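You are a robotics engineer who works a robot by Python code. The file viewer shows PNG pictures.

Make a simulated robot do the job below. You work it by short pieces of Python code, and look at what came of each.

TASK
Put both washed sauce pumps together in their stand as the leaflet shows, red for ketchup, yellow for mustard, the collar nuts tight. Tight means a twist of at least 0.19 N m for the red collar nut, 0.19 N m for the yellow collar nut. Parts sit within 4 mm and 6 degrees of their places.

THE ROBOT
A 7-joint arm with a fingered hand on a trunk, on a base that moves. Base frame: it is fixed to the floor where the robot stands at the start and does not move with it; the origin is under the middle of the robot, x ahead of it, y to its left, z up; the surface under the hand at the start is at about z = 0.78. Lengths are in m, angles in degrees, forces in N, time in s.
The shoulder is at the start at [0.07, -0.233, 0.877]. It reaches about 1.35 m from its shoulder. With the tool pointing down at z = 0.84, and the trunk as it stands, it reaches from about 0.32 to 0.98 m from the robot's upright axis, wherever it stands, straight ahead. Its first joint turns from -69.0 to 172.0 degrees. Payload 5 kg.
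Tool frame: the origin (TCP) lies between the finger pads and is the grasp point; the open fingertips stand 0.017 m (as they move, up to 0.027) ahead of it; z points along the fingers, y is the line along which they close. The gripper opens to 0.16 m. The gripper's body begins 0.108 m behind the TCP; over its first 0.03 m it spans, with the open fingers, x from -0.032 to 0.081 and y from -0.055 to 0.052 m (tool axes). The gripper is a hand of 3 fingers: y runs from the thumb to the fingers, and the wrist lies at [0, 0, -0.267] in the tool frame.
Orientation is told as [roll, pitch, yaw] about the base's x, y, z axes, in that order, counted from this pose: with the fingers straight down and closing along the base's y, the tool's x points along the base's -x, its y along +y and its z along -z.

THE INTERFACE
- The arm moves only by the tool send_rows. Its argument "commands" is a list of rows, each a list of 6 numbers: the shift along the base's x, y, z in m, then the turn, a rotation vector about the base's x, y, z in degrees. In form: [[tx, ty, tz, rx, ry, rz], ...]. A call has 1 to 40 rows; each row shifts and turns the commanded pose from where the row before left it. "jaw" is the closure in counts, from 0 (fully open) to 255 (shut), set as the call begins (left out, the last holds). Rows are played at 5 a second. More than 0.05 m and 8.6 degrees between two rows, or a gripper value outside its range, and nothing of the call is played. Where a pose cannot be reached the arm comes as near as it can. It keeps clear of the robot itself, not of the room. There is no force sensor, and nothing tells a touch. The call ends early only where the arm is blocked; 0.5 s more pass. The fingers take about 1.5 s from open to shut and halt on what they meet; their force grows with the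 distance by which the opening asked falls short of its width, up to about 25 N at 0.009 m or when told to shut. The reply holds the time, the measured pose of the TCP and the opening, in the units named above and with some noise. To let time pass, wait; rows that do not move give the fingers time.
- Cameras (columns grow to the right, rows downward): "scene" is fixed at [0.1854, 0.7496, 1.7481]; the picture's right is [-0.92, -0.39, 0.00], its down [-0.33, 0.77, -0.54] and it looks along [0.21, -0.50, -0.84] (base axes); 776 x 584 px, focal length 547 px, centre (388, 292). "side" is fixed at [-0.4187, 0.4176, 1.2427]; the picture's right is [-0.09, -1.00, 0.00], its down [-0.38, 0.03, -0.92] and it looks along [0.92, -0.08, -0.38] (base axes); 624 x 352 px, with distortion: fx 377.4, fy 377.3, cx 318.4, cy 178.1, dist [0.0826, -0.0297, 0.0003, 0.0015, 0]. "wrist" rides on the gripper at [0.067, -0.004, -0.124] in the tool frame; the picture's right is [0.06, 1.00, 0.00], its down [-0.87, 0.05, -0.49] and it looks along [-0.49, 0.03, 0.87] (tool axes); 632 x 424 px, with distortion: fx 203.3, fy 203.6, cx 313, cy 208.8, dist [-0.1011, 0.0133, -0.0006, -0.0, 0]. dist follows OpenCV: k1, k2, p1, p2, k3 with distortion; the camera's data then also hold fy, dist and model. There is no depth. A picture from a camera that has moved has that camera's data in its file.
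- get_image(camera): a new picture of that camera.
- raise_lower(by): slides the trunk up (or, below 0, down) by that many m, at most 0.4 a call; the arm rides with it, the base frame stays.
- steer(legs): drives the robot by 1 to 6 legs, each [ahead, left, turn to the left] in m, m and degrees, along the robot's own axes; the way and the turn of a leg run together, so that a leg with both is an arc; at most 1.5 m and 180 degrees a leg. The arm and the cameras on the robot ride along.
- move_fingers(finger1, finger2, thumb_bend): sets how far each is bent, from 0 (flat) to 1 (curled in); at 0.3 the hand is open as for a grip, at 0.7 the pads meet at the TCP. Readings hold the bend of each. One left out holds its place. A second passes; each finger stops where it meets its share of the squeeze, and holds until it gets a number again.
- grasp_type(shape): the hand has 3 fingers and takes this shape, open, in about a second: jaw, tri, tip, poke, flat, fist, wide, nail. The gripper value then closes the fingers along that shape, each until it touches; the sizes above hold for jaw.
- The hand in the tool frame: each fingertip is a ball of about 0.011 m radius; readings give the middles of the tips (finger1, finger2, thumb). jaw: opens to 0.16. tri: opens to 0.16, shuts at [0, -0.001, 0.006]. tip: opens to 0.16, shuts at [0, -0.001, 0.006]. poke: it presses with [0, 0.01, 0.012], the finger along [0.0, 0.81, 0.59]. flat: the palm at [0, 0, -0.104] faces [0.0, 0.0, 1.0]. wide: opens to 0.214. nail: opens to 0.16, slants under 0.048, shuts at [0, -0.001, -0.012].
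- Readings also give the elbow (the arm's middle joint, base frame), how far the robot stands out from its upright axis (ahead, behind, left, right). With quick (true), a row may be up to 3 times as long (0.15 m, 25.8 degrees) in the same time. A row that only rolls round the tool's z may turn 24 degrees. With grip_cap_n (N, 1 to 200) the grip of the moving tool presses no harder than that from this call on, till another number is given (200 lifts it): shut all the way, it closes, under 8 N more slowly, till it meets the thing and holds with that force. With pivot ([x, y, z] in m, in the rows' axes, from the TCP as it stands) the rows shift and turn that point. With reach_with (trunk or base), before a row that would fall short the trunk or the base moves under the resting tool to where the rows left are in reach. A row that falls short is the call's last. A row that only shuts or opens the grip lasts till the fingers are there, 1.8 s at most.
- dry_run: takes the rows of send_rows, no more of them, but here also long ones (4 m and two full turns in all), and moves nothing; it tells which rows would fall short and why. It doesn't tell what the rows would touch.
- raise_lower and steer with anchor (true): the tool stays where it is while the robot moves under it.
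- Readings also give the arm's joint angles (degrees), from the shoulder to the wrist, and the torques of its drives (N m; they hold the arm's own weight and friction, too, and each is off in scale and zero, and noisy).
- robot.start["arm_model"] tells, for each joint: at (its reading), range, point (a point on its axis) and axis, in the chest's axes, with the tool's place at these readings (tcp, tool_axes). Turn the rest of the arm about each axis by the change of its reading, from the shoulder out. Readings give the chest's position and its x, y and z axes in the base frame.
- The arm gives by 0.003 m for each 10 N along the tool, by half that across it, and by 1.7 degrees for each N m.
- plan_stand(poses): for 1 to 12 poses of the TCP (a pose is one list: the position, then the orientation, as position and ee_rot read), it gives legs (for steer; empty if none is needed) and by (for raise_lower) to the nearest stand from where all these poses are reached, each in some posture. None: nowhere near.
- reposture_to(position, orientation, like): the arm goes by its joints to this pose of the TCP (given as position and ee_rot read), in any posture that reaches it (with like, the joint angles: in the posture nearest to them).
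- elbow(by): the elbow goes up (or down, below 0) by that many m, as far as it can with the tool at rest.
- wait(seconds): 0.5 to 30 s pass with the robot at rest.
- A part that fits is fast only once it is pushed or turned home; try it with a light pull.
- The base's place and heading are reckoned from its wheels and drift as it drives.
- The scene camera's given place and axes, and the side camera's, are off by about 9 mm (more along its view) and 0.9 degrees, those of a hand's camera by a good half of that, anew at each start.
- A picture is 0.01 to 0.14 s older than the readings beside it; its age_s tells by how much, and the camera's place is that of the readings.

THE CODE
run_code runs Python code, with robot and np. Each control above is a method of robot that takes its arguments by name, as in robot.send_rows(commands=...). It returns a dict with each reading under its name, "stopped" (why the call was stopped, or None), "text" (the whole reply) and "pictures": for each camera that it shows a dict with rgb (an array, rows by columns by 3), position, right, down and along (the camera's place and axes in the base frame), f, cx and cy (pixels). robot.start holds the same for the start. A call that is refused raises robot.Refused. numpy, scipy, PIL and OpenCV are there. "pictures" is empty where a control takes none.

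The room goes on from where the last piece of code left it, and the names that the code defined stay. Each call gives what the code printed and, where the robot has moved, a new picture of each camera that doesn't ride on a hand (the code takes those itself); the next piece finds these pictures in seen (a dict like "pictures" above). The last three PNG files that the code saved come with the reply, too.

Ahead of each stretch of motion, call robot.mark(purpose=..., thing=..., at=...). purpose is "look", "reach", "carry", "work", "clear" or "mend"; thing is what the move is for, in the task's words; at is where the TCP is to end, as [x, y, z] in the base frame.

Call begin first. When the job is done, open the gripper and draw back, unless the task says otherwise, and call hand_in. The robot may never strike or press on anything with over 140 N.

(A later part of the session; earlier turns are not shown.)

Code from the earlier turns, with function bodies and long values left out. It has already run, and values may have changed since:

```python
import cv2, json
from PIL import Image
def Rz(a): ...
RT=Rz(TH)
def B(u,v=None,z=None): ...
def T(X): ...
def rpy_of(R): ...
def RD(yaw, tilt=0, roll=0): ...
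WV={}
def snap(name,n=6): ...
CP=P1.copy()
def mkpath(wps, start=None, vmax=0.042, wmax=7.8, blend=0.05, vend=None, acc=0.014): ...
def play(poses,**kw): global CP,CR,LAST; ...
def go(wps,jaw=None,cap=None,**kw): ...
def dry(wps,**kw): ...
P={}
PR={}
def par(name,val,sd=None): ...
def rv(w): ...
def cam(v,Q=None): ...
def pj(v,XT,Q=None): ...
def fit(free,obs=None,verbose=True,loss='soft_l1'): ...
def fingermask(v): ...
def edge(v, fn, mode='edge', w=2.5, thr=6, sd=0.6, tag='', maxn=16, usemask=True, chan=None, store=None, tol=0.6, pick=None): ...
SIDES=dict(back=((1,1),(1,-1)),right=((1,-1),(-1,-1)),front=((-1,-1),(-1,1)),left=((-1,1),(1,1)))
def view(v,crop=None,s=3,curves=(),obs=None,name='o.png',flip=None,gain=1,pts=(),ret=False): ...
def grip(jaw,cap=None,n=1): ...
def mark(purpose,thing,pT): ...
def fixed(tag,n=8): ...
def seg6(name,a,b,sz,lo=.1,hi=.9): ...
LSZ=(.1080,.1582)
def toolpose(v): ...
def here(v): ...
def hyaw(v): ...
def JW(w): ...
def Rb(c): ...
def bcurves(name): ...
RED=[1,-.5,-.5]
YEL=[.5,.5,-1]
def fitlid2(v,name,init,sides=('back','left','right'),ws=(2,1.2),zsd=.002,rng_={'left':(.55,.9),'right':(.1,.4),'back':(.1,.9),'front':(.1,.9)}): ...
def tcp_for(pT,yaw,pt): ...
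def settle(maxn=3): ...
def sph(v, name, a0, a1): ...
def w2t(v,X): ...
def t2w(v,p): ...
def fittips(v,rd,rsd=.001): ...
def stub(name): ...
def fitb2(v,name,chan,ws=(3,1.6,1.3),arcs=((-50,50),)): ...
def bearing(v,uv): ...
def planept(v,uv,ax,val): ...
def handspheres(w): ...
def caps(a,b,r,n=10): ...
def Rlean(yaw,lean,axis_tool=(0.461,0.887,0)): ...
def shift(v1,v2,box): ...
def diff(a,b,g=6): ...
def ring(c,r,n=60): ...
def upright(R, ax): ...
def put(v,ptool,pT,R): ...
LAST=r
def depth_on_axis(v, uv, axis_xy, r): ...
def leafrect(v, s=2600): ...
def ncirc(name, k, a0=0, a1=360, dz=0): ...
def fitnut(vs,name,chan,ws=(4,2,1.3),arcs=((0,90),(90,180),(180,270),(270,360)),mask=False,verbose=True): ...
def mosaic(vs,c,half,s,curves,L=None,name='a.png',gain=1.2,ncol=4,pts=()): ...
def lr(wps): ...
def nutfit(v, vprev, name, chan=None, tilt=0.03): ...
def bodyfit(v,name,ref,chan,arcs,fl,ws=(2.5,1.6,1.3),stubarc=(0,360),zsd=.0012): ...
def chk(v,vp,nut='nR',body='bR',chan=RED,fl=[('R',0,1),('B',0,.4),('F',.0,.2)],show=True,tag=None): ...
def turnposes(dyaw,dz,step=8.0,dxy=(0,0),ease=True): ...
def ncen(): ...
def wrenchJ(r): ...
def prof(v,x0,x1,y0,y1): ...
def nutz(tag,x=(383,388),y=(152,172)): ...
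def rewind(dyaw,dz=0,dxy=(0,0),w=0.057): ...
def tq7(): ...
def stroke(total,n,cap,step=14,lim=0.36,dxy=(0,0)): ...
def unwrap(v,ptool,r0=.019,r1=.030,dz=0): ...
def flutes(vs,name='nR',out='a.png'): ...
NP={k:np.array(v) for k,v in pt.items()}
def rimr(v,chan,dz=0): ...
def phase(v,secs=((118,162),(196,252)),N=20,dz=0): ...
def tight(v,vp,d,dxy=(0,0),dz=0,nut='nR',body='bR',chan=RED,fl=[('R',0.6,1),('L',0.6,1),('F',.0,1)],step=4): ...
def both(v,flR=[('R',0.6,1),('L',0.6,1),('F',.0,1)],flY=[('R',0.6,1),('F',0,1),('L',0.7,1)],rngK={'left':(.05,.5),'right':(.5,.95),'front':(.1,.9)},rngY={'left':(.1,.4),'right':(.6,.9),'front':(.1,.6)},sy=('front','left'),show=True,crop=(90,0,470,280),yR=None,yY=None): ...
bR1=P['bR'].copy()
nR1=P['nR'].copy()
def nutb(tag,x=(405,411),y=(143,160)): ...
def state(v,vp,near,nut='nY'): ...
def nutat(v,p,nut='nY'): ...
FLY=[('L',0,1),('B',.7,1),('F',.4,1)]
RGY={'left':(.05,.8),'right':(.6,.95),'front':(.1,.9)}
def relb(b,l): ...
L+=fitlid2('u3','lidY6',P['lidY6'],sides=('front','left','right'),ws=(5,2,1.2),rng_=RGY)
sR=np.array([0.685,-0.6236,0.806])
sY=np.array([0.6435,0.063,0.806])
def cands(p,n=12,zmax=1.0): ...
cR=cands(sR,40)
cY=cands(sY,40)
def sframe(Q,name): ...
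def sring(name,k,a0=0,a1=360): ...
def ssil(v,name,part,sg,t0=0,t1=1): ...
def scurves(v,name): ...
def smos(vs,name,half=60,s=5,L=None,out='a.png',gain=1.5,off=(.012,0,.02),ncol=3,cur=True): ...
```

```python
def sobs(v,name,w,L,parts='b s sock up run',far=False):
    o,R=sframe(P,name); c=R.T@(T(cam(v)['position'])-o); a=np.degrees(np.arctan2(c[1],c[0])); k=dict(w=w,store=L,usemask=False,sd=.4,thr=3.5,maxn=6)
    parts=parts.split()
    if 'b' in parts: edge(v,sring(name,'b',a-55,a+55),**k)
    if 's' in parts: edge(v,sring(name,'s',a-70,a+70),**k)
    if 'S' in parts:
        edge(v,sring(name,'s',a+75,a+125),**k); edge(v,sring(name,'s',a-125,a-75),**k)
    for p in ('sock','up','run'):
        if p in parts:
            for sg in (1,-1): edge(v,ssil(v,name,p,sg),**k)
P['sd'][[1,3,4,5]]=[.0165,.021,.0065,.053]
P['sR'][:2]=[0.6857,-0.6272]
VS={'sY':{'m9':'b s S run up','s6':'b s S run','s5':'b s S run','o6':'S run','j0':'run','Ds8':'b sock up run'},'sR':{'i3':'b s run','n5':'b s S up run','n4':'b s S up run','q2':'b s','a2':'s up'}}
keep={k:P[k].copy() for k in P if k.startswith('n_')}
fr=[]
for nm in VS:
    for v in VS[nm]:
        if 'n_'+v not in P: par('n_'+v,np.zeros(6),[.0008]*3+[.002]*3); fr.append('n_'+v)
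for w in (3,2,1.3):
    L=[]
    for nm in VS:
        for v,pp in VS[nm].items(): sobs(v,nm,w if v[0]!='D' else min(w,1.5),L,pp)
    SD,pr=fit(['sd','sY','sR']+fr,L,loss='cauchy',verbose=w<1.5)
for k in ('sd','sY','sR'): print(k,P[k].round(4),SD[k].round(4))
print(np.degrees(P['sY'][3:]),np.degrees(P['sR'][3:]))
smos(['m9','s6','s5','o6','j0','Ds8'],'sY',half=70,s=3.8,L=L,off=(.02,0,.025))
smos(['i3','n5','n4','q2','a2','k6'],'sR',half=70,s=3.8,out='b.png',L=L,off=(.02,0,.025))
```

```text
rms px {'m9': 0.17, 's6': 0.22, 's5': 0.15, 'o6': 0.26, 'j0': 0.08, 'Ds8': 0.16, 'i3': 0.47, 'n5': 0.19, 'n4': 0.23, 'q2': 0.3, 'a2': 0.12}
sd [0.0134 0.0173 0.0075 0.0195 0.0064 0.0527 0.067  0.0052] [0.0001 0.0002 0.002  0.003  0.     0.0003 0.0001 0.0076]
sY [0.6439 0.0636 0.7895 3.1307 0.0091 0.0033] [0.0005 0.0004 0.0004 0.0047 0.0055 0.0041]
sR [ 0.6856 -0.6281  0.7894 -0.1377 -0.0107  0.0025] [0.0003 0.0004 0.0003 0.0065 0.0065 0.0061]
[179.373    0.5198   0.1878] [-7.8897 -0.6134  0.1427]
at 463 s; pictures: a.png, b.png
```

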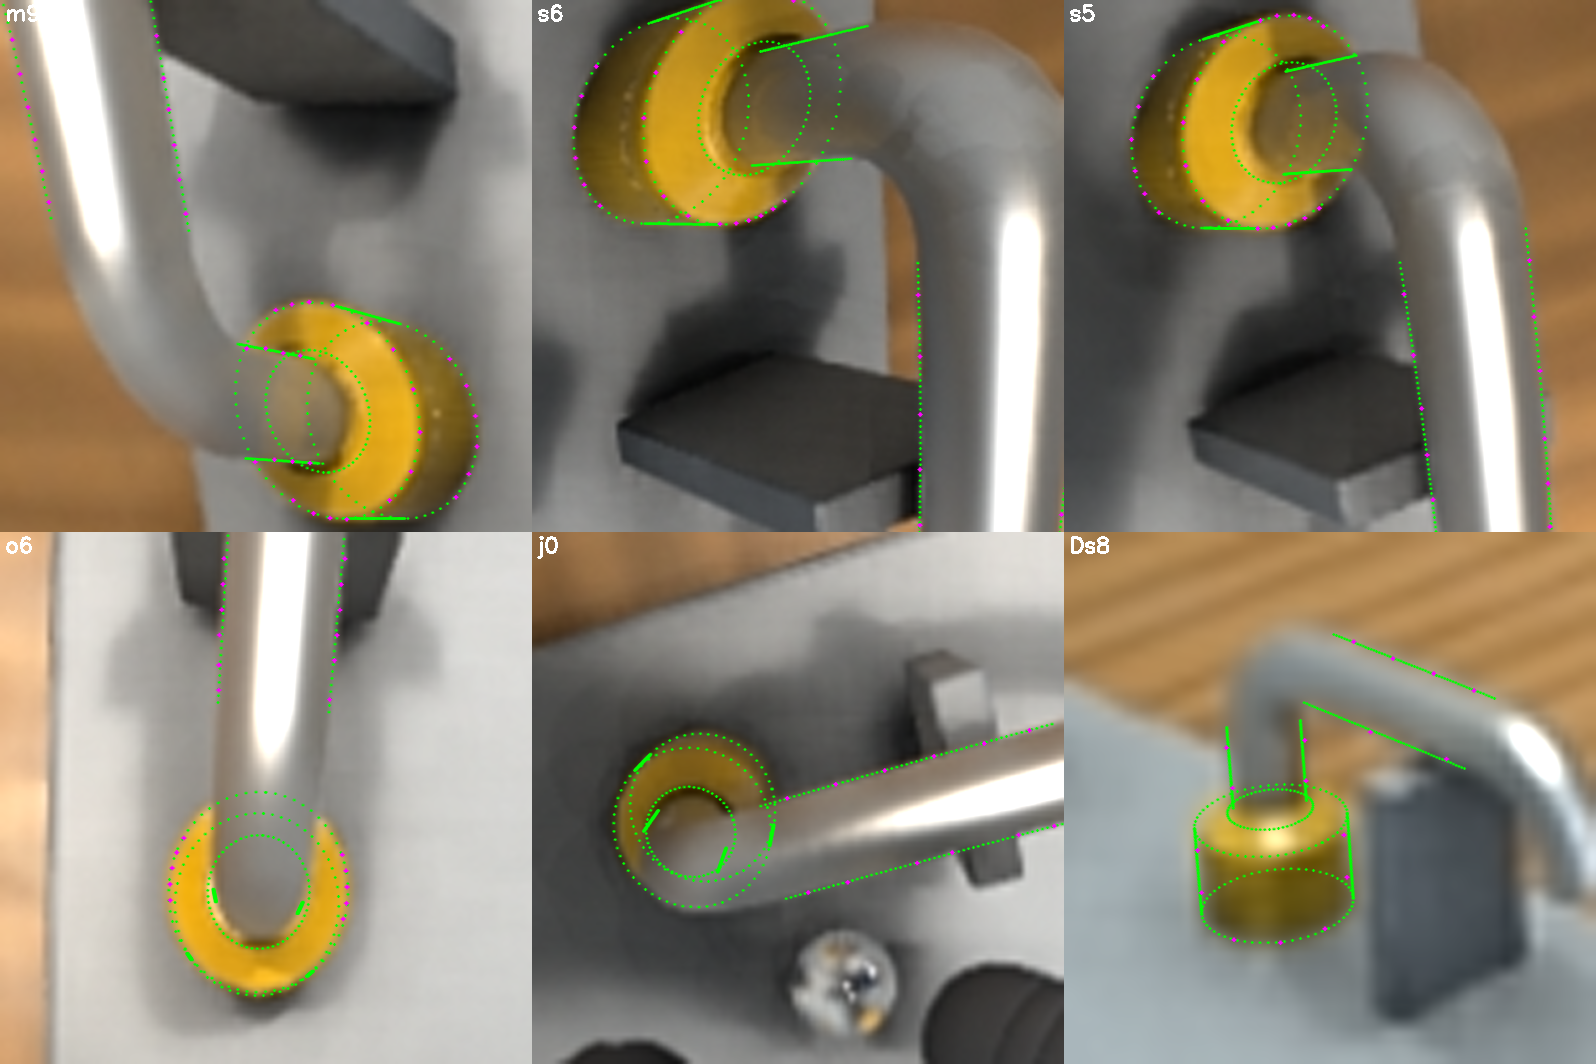

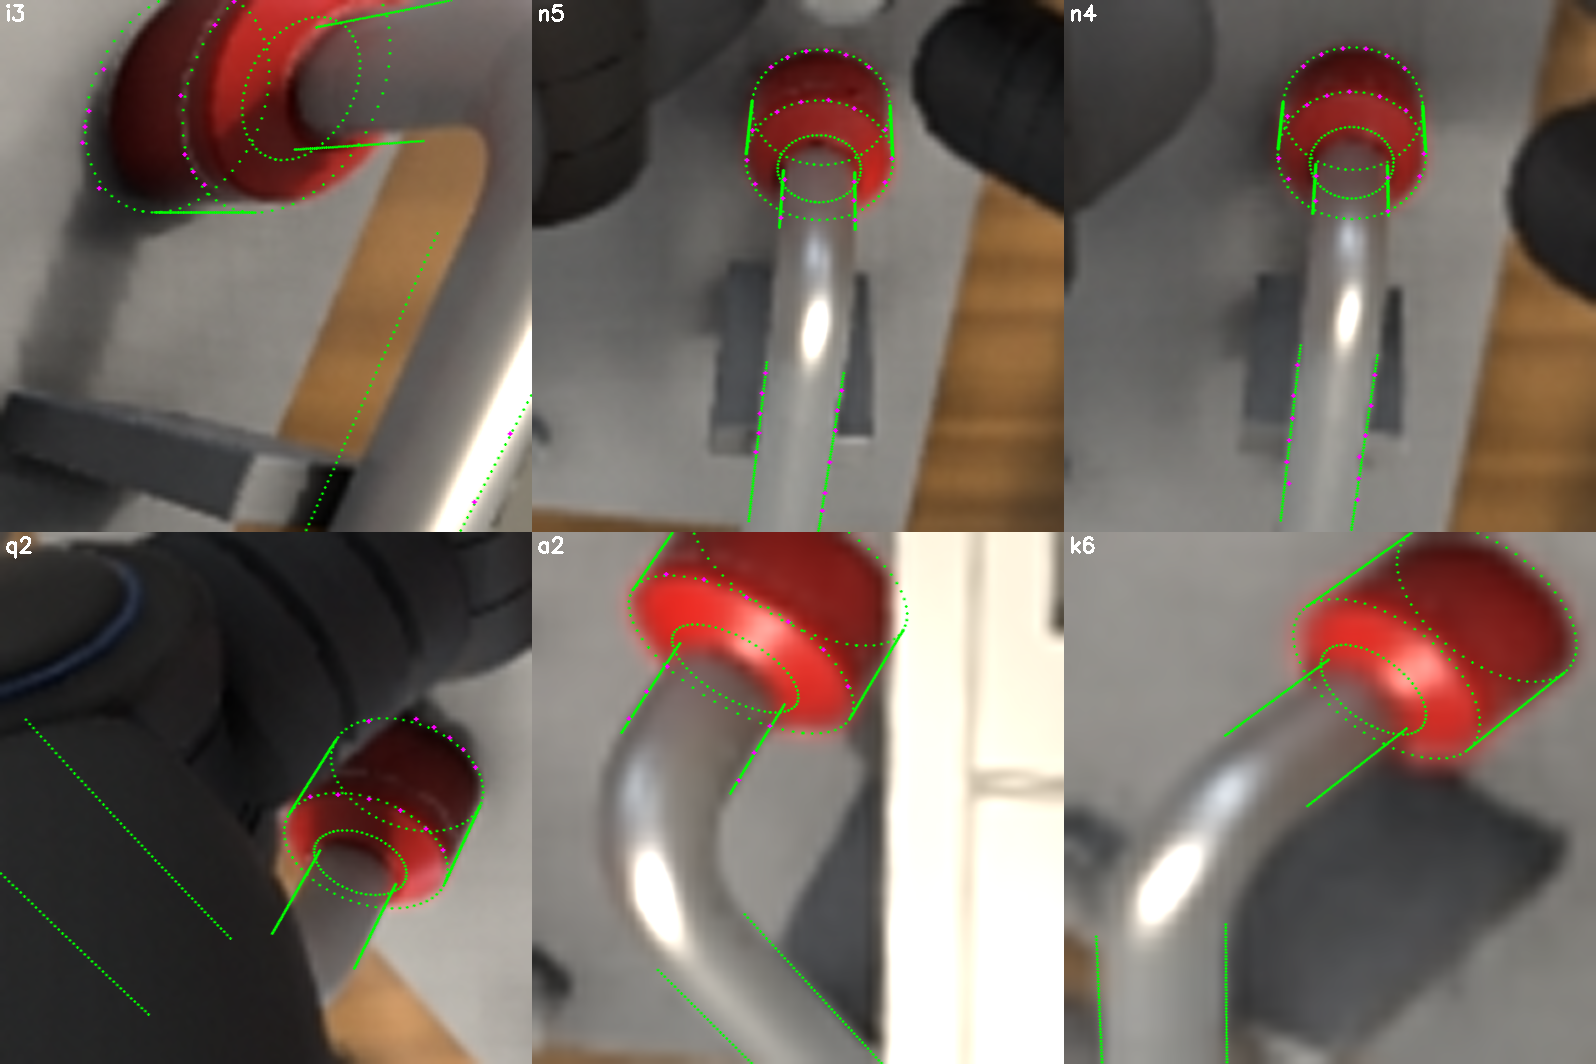

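```python
P['sd'][3]=0.021; PR['sd']=(P['sd'].copy(),PR['sd'][1])
sR0=P['sR'].copy(); sY0=P['sY'].copy()
ST=np.array([0.0,0.0052,0.0188])   # socket bottom centre in the tool frame
YS=-8
pg=tcp_for(P['sR'][:3],YS,ST); c0=T(CP); print(pg)
wps=[(B(c0+[0,0,0.095]),RD(45)),(B(0.54,-0.635,1.02),RD(5)),(B(pg+[0,0,0.125]),RD(YS)),(B(pg+[0,0,0.055]),RD(YS))]
ps=mkpath(wps,blend=[0.02,0.07,0.05]); dry(wps,blend=[0.02,0.07,0.05])
mark('clear','yellow collar nut',c0+[0,0,0.09])
grip(JW(0.056),20)
mark('reach','red spout',pg)
play(ps)
snap('u4'); fixed('u4')
def sfit(v,name,parts='b s S up run',ws=(3.5,2,1.3),zsd=.0005,tsd=.004,init=None):
    par(name,P[name] if init is None else init,[.003,.003,zsd,.04,tsd,tsd])
    for w in ws:
        L=[]; sobs(v,name,w,L,parts); SD,pr=fit([name],L,loss='cauchy',verbose=False)
    o,R=sframe(P,name); Rt=toolpose(v)[1]; M=Rt.T@RT@R
    print(name,P[name][:3].round(4),np.degrees(P[name][3:]).round(2),'sd',(SD[name][:3]*1e3).round(2),np.degrees(SD[name][3:]).round(2),'rms',np.sqrt(np.mean(np.concatenate(pr)**2)).round(2),len(L),'tool',w2t(v,o).round(4),'axis tool',M[:,2].round(3),'tube tool',M[:,0].round(3)); return L
L=sfit('u4','sR',init=np.r_[sR0[:4],0,0])
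view('u4',(230,110,410,330),5,scurves('u4','sR'),L,name='a.png',gain=1.4)
mosaic(['Su4','Du4'],np.array([0.436,-0.29,0.93]),55,7,[],name='b.png')
```

```text
[ 0.6849 -0.6333  0.8082]
17 rows: every row is in reach
fingertips at the last pose, as now bent (base frame): [[0.899, 0.09, 0.86], [0.923, 0.109, 0.86], [0.949, 0.053, 0.862]]
t 464.6 T [ 0.4391 -0.3498  0.9403] err mm [ 0.5 -0.1  2.9] rot err [ 0.2 -0.1 -0.1] w 0.0566 bend [0.56, 0.56, 0.56] stop None
   q [118.0, 51.0, -122.5, 131.2, -71.5, 5.9, 10.7] tq [26.06, -14.73, 22.53, -3.07, -0.04, 0.31, 0.19]
   tips [[0.0151, 0.0392, 0.0059], [-0.0146, 0.0377, 0.0064], [-0.0004, -0.0394, 0.0053]]
t 468.5 T [ 0.6863 -0.6335  0.8665] err mm [ 1.4 -0.2  3.3] rot err [-0.1  0.  -0.1] w 0.0569 bend [0.56, 0.56, 0.56] stop None
   q [107.0, 45.6, -127.9, 77.1, -67.3, 16.6, 27.9] tq [36.04, -11.45, 23.5, -6.64, 0.02, 0.24, 0.26]
sR [ 0.6853 -0.6281  0.7895] [-8.09 -0.07  0.04] sd [0.2  0.14 0.47] [0.3  0.22 0.21] rms 0.19 8 tool [0.0021 0.0075 0.077 ] axis tool [-0.003 -0.001 -1.   ] tube tool [-1.    -0.002  0.003]
at 468 s; pictures: scene, side, a.png, b.png
```

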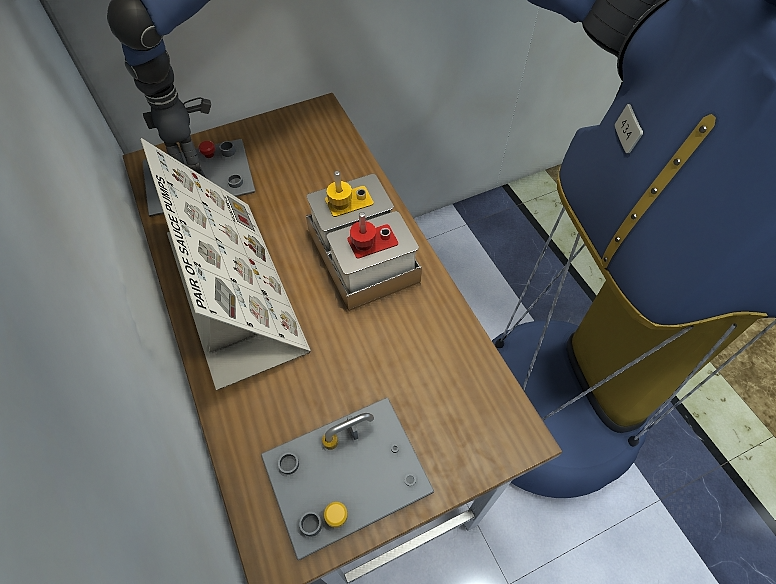

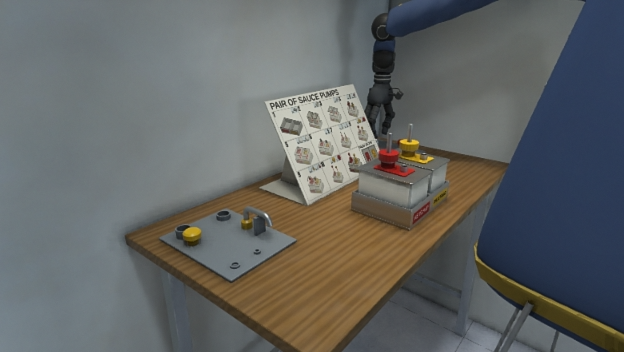

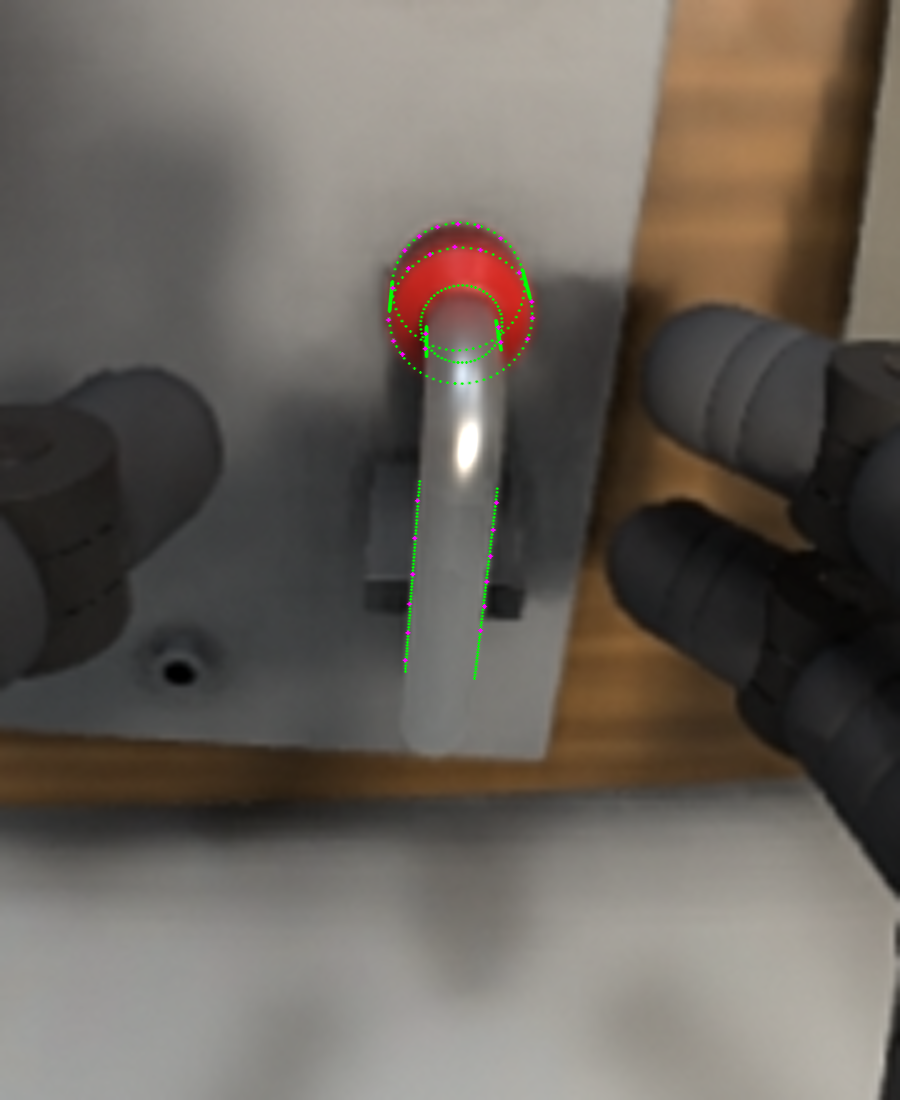

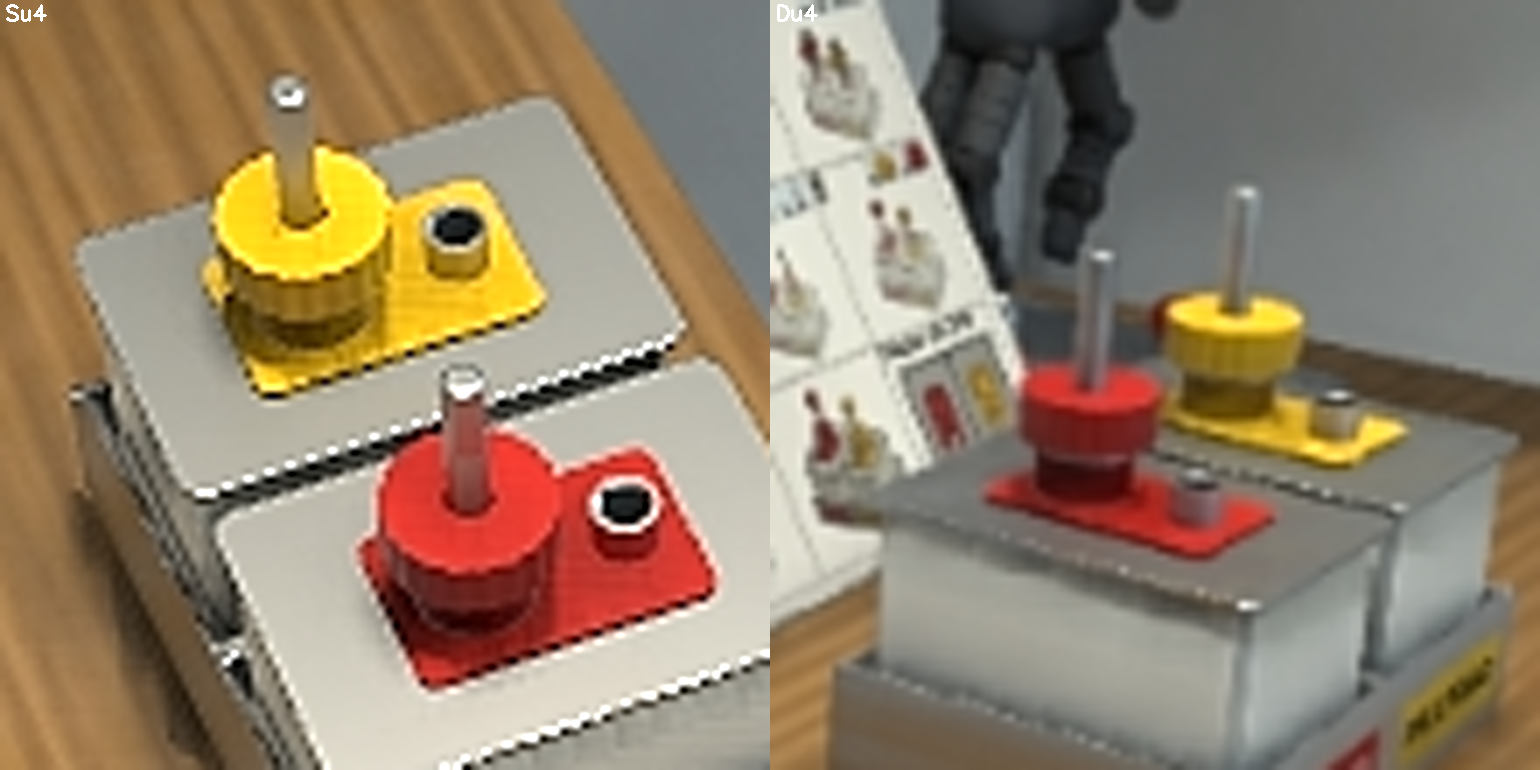

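```python
ST=np.array([-0.0003,0.005,0.0183])
X,R=put('u4',ST,P['sR'][:3],RD(YS))
go([(X+[0,0,0.03],R,0.02),(X,R,0.015)],jaw=JW(0.042),blend=0.01)
snap('u5'); L=sfit('u5','sR',zsd=.002); print(here('u5'),LAST['fingertips'])
view('u5',(230,130,410,350),5,scurves('u5','sR'),L,name='a.png',gain=1.4)
```

```text
t 469.8 T [ 0.6842 -0.6302  0.806 ] err mm [1.1 0.5 1.6] rot err [-0.  -0.1  0.1] w 0.0423 bend [0.6, 0.6, 0.59] stop None
   q [100.6, 45.8, -124.3, 75.5, -65.9, 13.4, 27.2] tq [34.96, -6.59, 23.32, -4.87, -0.04, 0.28, 0.25]
sR [ 0.6852 -0.6276  0.7915] [-8.26 -0.18  0.06] sd [0.26 0.1  0.52] [0.22 0.22 0.19] rms 0.15 8 tool [-0.0015  0.0041  0.0156] axis tool [ 0.006  0.002 -1.   ] tube tool [-1.    -0.005 -0.006]
[ 0.6832 -0.6315  0.8071] [[0.0149, 0.0313, 0.006], [-0.0147, 0.0302, 0.0056], [-0.0001, -0.0322, 0.0049]]
at 470 s; pictures: scene, side, a.png
```

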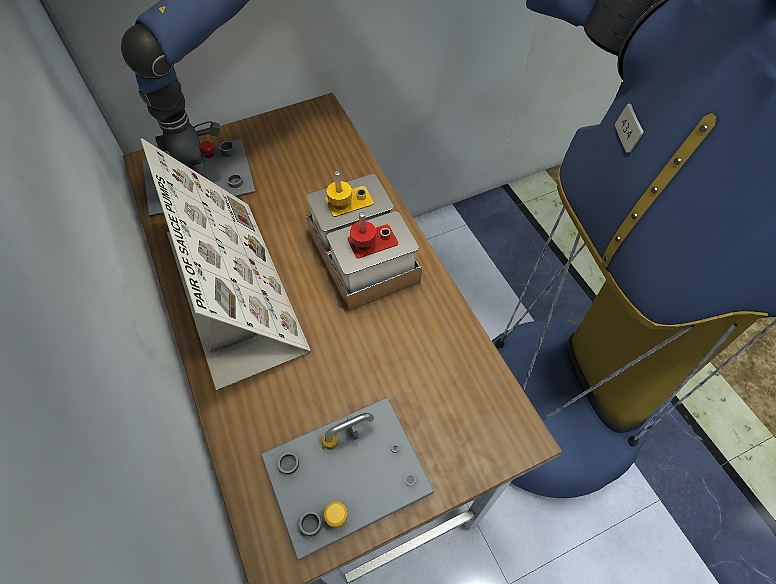

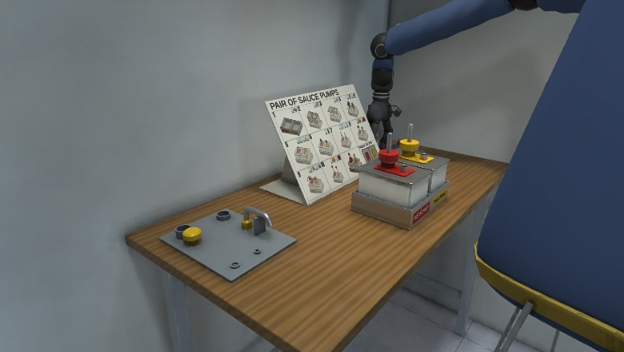

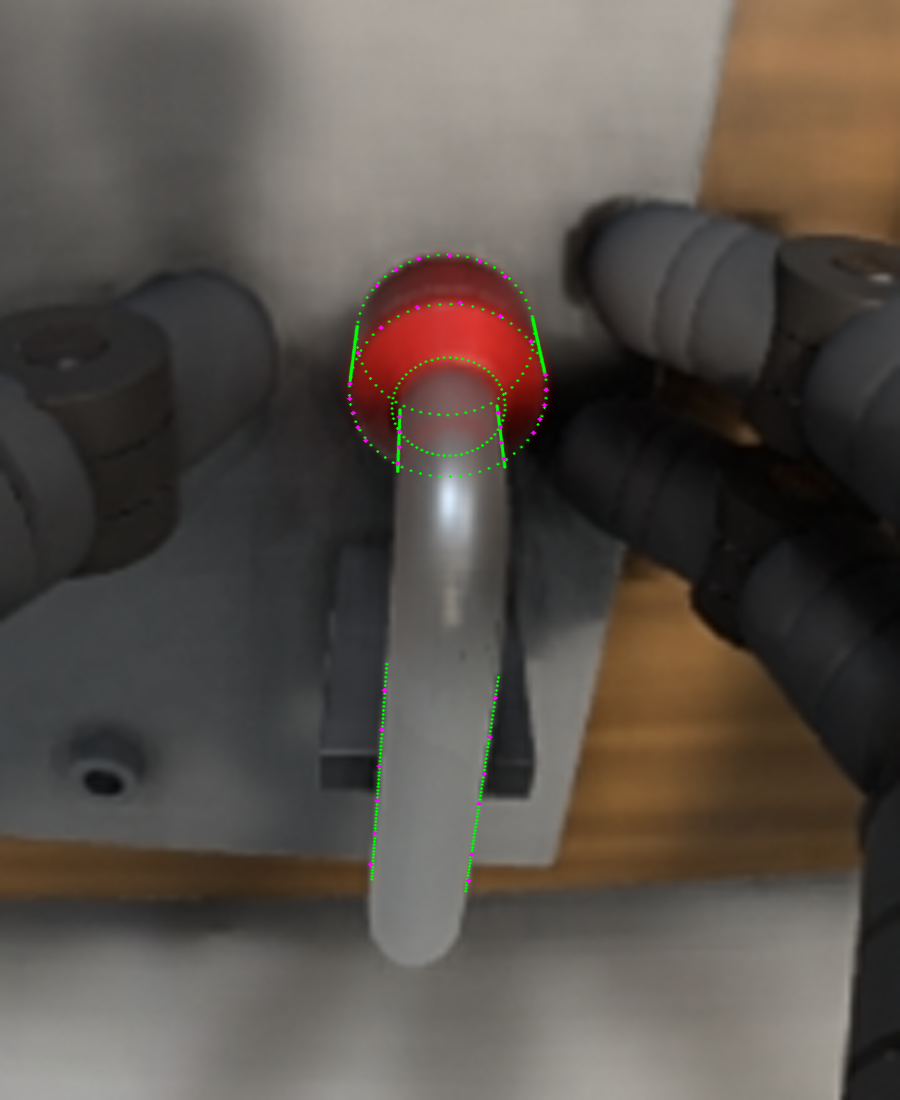

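```python
X,R=put('u5',np.array([-0.0002,0.0048,0.0180]),P['sR'][:3],RD(YS))
play([(X,R)]); grip(255,200); settle()
snap('u6'); L=sfit('u6','sR',zsd=.002,tsd=.02); print(here('u6'),LAST['fingertips'])
view('u6',(230,130,410,350),5,scurves('u6','sR'),L,name='a.png',gain=1.4)
```

```text
t 470.3 T [ 0.684  -0.6322  0.809 ] err mm [-0.3 -0.7  2.2] rot err [ 0.1 -0.   0.1] w 0.0425 bend [0.6, 0.6, 0.59] stop None
   q [100.8, 45.9, -124.2, 75.5, -66.1, 13.4, 27.2] tq [36.15, -7.44, 23.46, -5.58, -0.14, 0.32, 0.19]
t 472.2 T [ 0.6839 -0.6323  0.8088] err mm [-0.4 -0.8  2. ] rot err [-0.   0.   0.1] w 0.0153 bend [0.66, 0.65, 0.67] stop None
   q [100.8, 45.9, -124.2, 75.5, -66.1, 13.4, 27.2] tq [36.36, -6.56, 23.82, -5.27, -0.03, 0.25, 0.25]
   tips [[0.015, 0.0174, 0.0069], [-0.0148, 0.0212, 0.0069], [-0.0003, -0.0181, 0.0041]]
   settle 0.0151 [[0.0151, 0.017, 0.0061], [-0.0148, 0.0212, 0.0069], [-0.0003, -0.0181, 0.0041]] [-0.3 -0.7  2.1]
sR [ 0.6856 -0.6273  0.7914] [-9.25  0.04  2.3 ] sd [0.33 0.17 0.65] [0.31 0.54 0.35] rms 0.17 8 tool [-0.0012  0.0051  0.0182] axis tool [ 0.004  0.038 -0.999] tube tool [-1.    -0.023 -0.005]
[ 0.6837 -0.6322  0.8095] [[0.0151, 0.017, 0.0061], [-0.0148, 0.0212, 0.0069], [-0.0003, -0.0181, 0.0041]]
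at 473 s; pictures: scene, side, a.png
```

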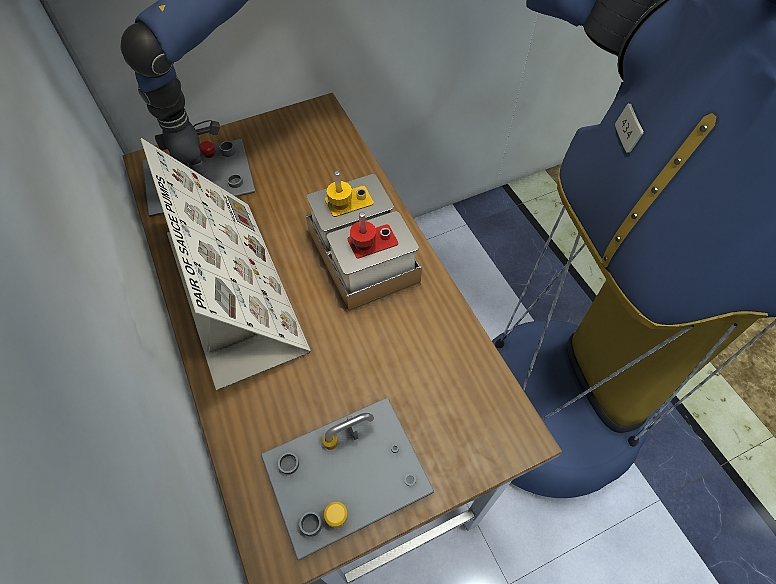

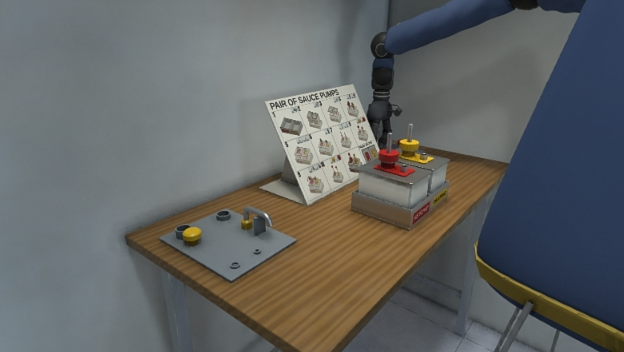

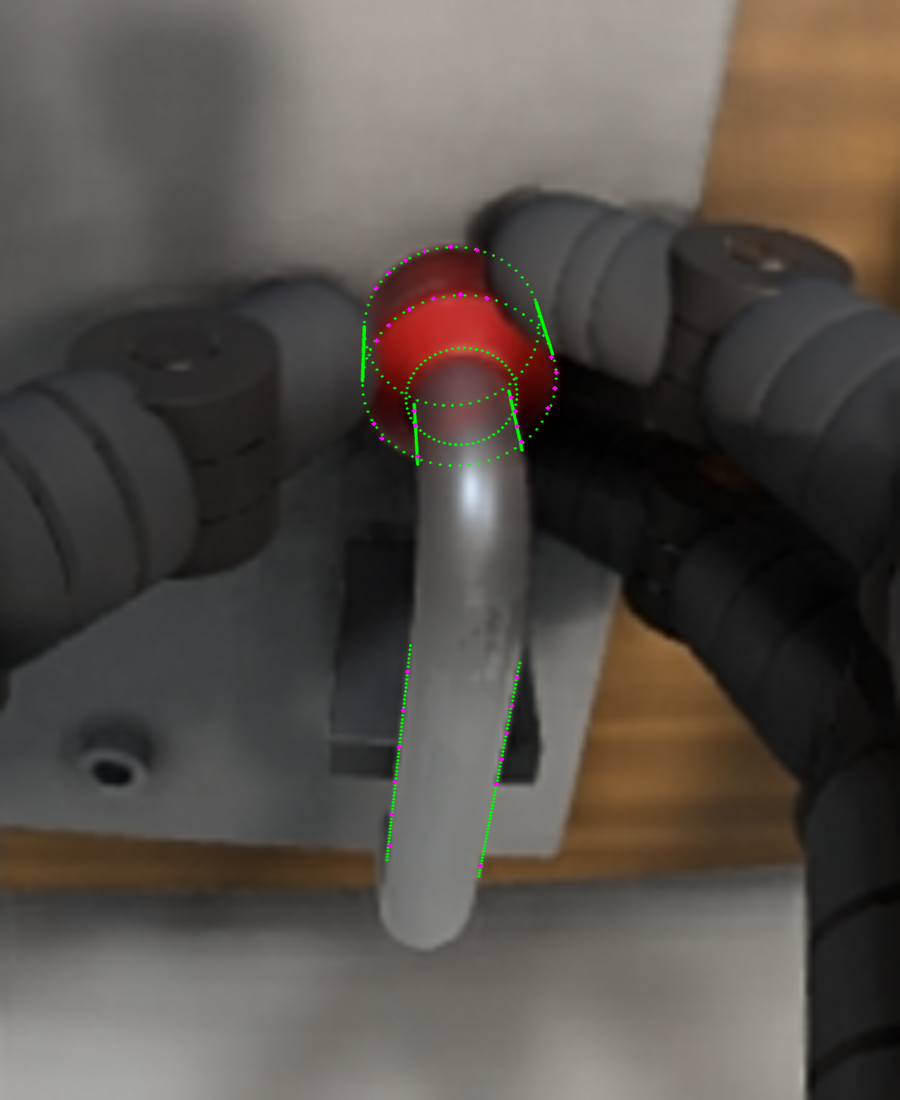

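```python
def sprev(v,vp,name):
    # the spout's pose in view v if it kept its place in the hand since view vp
    o,R=sframe(P,name); p=w2t(vp,o); M=toolpose(vp)[1].T@RT@R; R2=RT.T@toolpose(v)[1]@M
    yaw=np.arctan2(R2[1,0],R2[0,0]); return np.r_[t2w(v,p),yaw,R2[0,2],R2[1,2]]
mark('carry','red spout',[0.3915,-0.226,0.922])
go([(CP+[0,0,0.045],None,0.018)])
snap('u7'); L=sfit('u7','sR',zsd=.002,tsd=.03,init=sprev('u7','u6','sR')); print(LAST['fingertips'])
view('u7',(230,130,410,350),5,scurves('u7','sR'),L,name='a.png',gain=1.4)
```

```text
t 473.8 T [ 0.6835 -0.6306  0.8539] err mm [-0.8  0.9  2.1] rot err [-0.   0.   0.3] w 0.0151 bend [0.67, 0.65, 0.67] stop None
   q [103.7, 46.7, -123.2, 76.8, -69.5, 14.0, 26.9] tq [35.69, -10.04, 24.21, -6.03, -0.11, 0.38, 0.25]
sR [ 0.685  -0.6258  0.835 ] [-9.3   0.73  2.35] sd [0.35 0.19 0.68] [0.32 0.58 0.39] rms 0.19 8 tool [-0.0013  0.005   0.0188] axis tool [-0.005  0.043 -0.999] tube tool [-1.    -0.023  0.004]
[[0.0151, 0.017, 0.0061], [-0.0148, 0.0212, 0.0069], [-0.0003, -0.0181, 0.0041]]
at 474 s; pictures: scene, side, a.png
```

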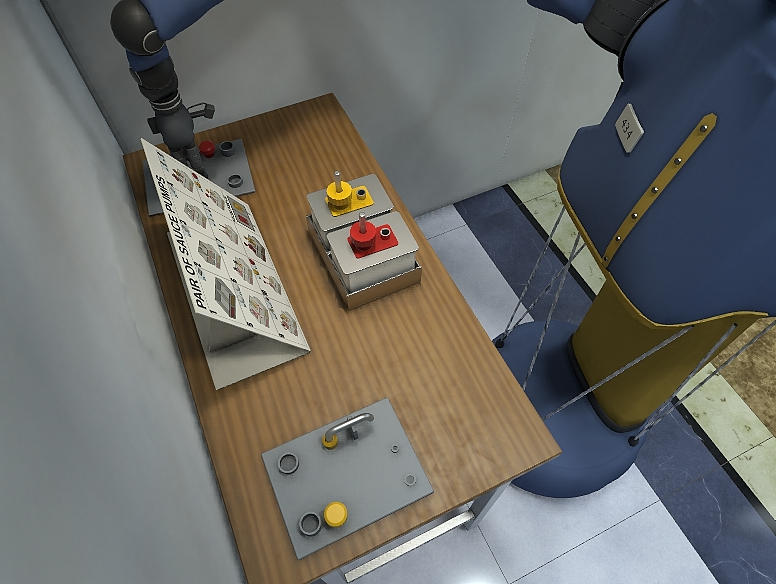

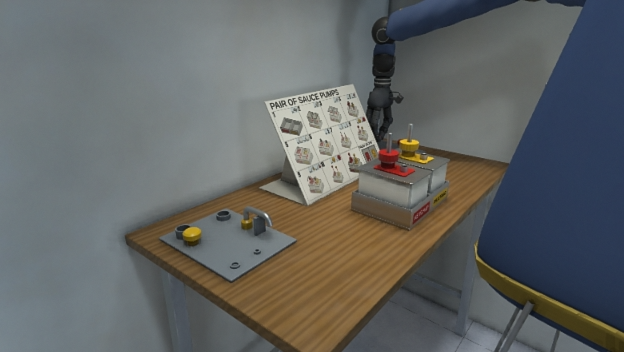

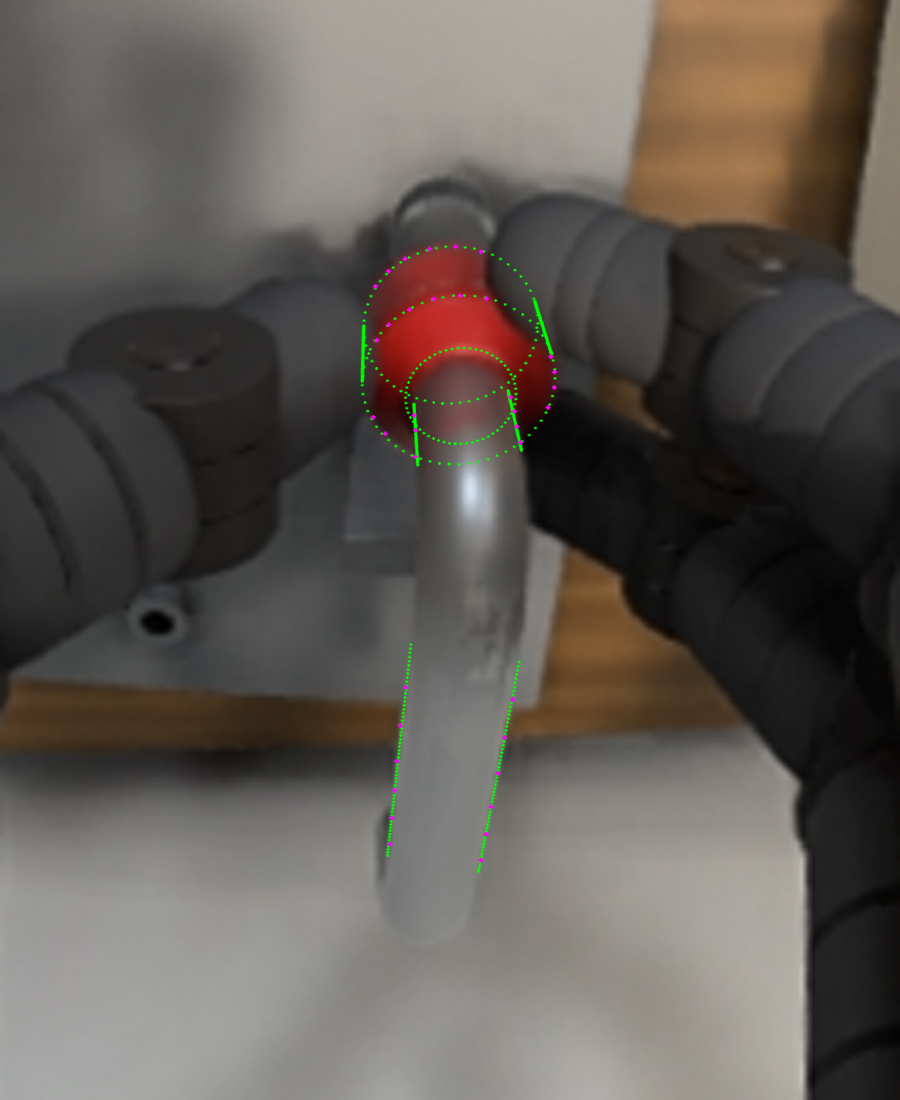

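```python
def shand(v,name):
    o,R=sframe(P,name); return w2t(v,o), toolpose(v)[1].T@RT@R
ps_,Ms=shand('u7','sR')
def Rspout(yaw,M): return RT@Rz(yaw)@M.T
Rg=Rspout(178.2,Ms); print(rpy_of(Rg))
P['bR']=bR1.copy(); stK=stub('bR'); print(stK)
def tcpR(pT,R,pt): return np.array(pT)-RT.T@R@pt
ph=tcpR(stK+[-0.001,-0.001,0.021],Rg,ps_); print(ph)
wps=[(B(T(CP)+[-0.012,-0.004,0.06]),RD(-8)),(B(0.57,-0.635,1.02),RD(20)),(B(0.40,-0.42,1.045),RD(125)),(B(ph+[-0.004,0,0.085]),Rg),(B(ph),Rg,0.02)]
bl=[0.04,0.08,0.08,0.03]
dry(wps,blend=bl); go(wps,blend=bl)
snap('u8'); fixed('u8'); L=sfit('u8','sR',zsd=.002,tsd=.03,init=sprev('u8','u7','sR'))
P['nR']=nR1.copy()
view('u8',(200,40,440,330),4,scurves('u8','sR')+bcurves('bR')+[ncirc('nR',3)],L,name='a.png',gain=1.1)
mosaic(['Su8','Du8'],stK+[0,0,.01],36,10,[sring('sR','b'),ring(stK,.0102,24)],name='b.png')
```

```text
[   2.4383   -0.2903 -132.97  ]
[ 0.3913 -0.2309  0.9175]
[ 0.3917 -0.2261  0.9571]
32 rows: every row is in reach
fingertips at the last pose, as now bent (base frame): [[0.454, 0.135, 0.955], [0.436, 0.11, 0.954], [0.418, 0.148, 0.955]]
t 480.6 T [ 0.3903 -0.2251  0.9617] err mm [-1.5  1.   4.6] rot err [ 0.1  0.3 -0.1] w 0.0151 bend [0.67, 0.65, 0.67] stop None
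   q [120.3, 36.3, -120.1, 140.2, -67.3, 7.6, -91.7] tq [26.89, -8.74, 19.7, -3.05, -0.1, 0.24, 0.24]
sR [ 0.3865 -0.2309  0.9425] [179.23   0.16  -0.47] sd [0.4  0.19 0.75] [0.33 0.63 0.38] rms 0.24 8 tool [-0.0019  0.0048  0.0191] axis tool [-0.009  0.047 -0.999] tube tool [-1.    -0.003  0.009]
at 481 s; pictures: scene, side, a.png, b.png
```

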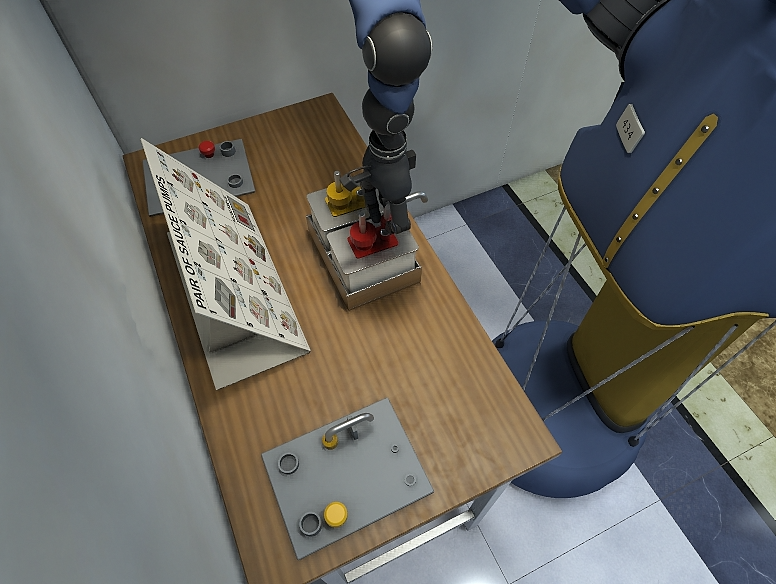

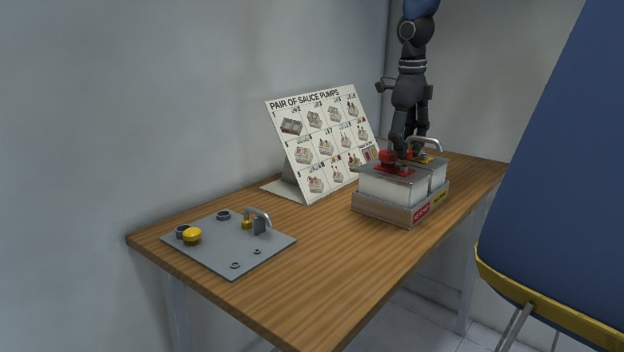

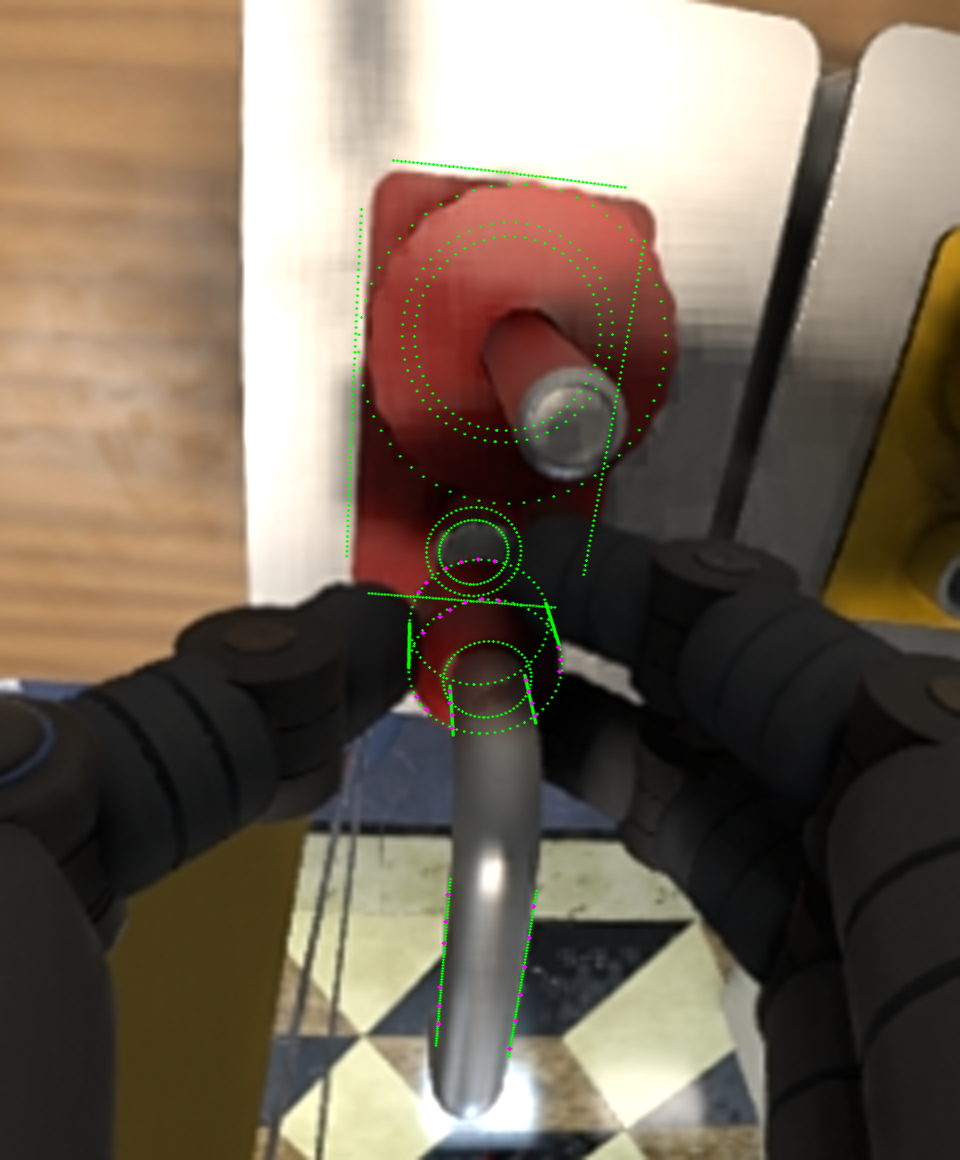

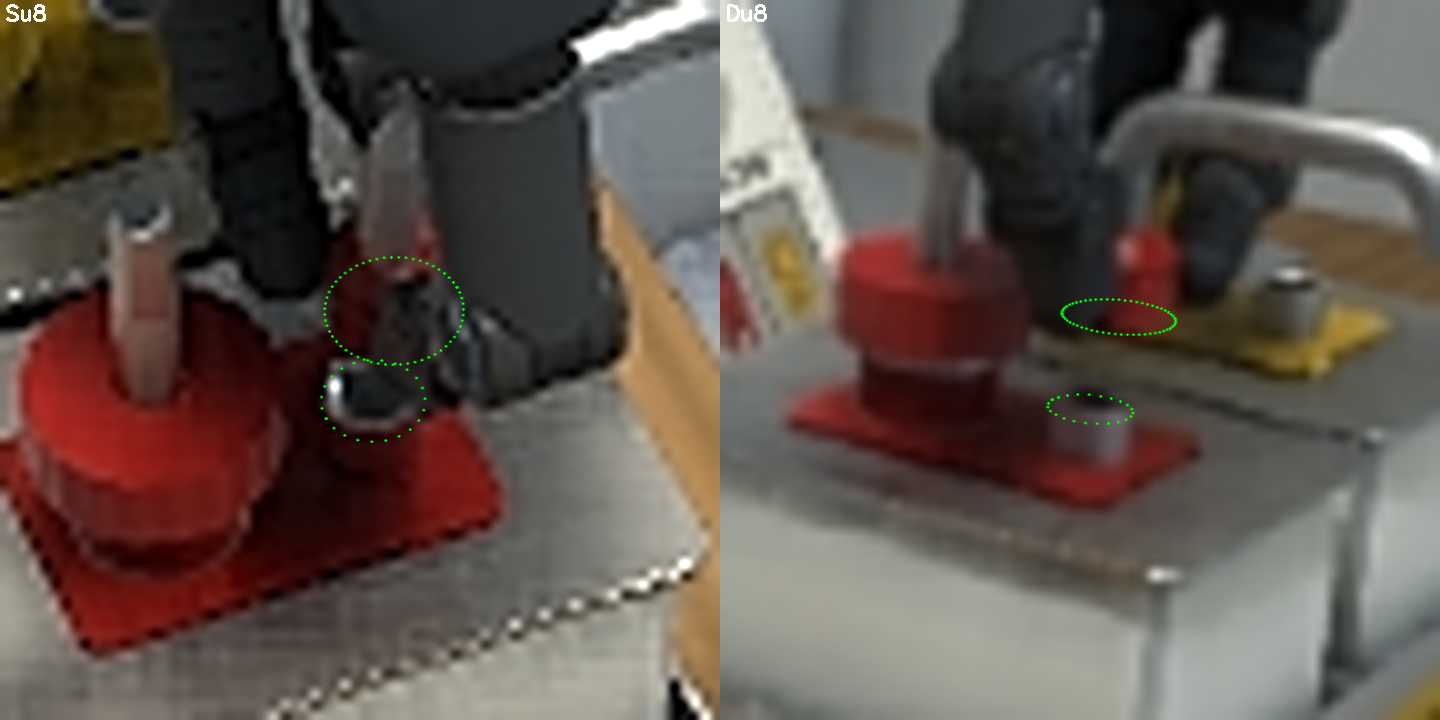

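```python
L=bodyfit('u8','bR',bR1+np.r_[-0.002,-0.002,0,0,0,0],RED,[],[('R',0,.12),('R',.55,1),('B',0,.3),('B',.85,1),('L',0,.08)],stubarc=None,ws=(3,1.8,1.3))
par('nR',np.r_[P['bR'][:2],0.9445,nR1[3:5],0,0],[.003,.003,.002,.0001,.0002,1e-4,1e-4])
def fitnut_outer(v,name,arcs):
    for w in (3,2,1.3):
        L=[]
        for a0,a1 in arcs: edge(v,ncirc(name,3,a0,a1),'edge',w=w,store=L,usemask=False,sd=.6,thr=3,maxn=6,tol=.9)
        edge(v,ncirc(name,4,-20,110),'edge',w=w,store=L,usemask=False,sd=.4,thr=3,maxn=6)
        SD,pr=fit([name],L,loss='cauchy',verbose=False)
    print(name,P[name][:3].round(4),(SD[name][:3]*1e3).round(2)); return L
L+=fitnut_outer('u8','nR',[(-50,40),(50,130),(-130,-60),(130,200)])
print('stub',stub('bR').round(4),'socket',P['sR'][:3].round(4))
a=view('u8',(270,70,390,230),6,bcurves('bR')+[ncirc('nR',3),ncirc('nR',4)],L,gain=1.1,ret=True)
b=view('u8',(298,158,338,198),24,bcurves('bR')+[sring('sR','b')],gain=4.5,ret=True)
Image.fromarray(np.hstack([a,b])).save('a.png')
```

```text
bR [ 0.4362 -0.2349  0.9342] 177.1 d mm [0.4 0.1 0. ] sd [0.16 0.17 1.2 ] rms 0.31 4 neck tool [0.0479 0.0079 0.027 ]
nR [ 0.437  -0.2346  0.9455] [0.14 0.13 0.68]
stub [ 0.3897 -0.2325  0.9175] socket [ 0.3865 -0.2309  0.9425]
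at 481 s; pictures: a.png
```

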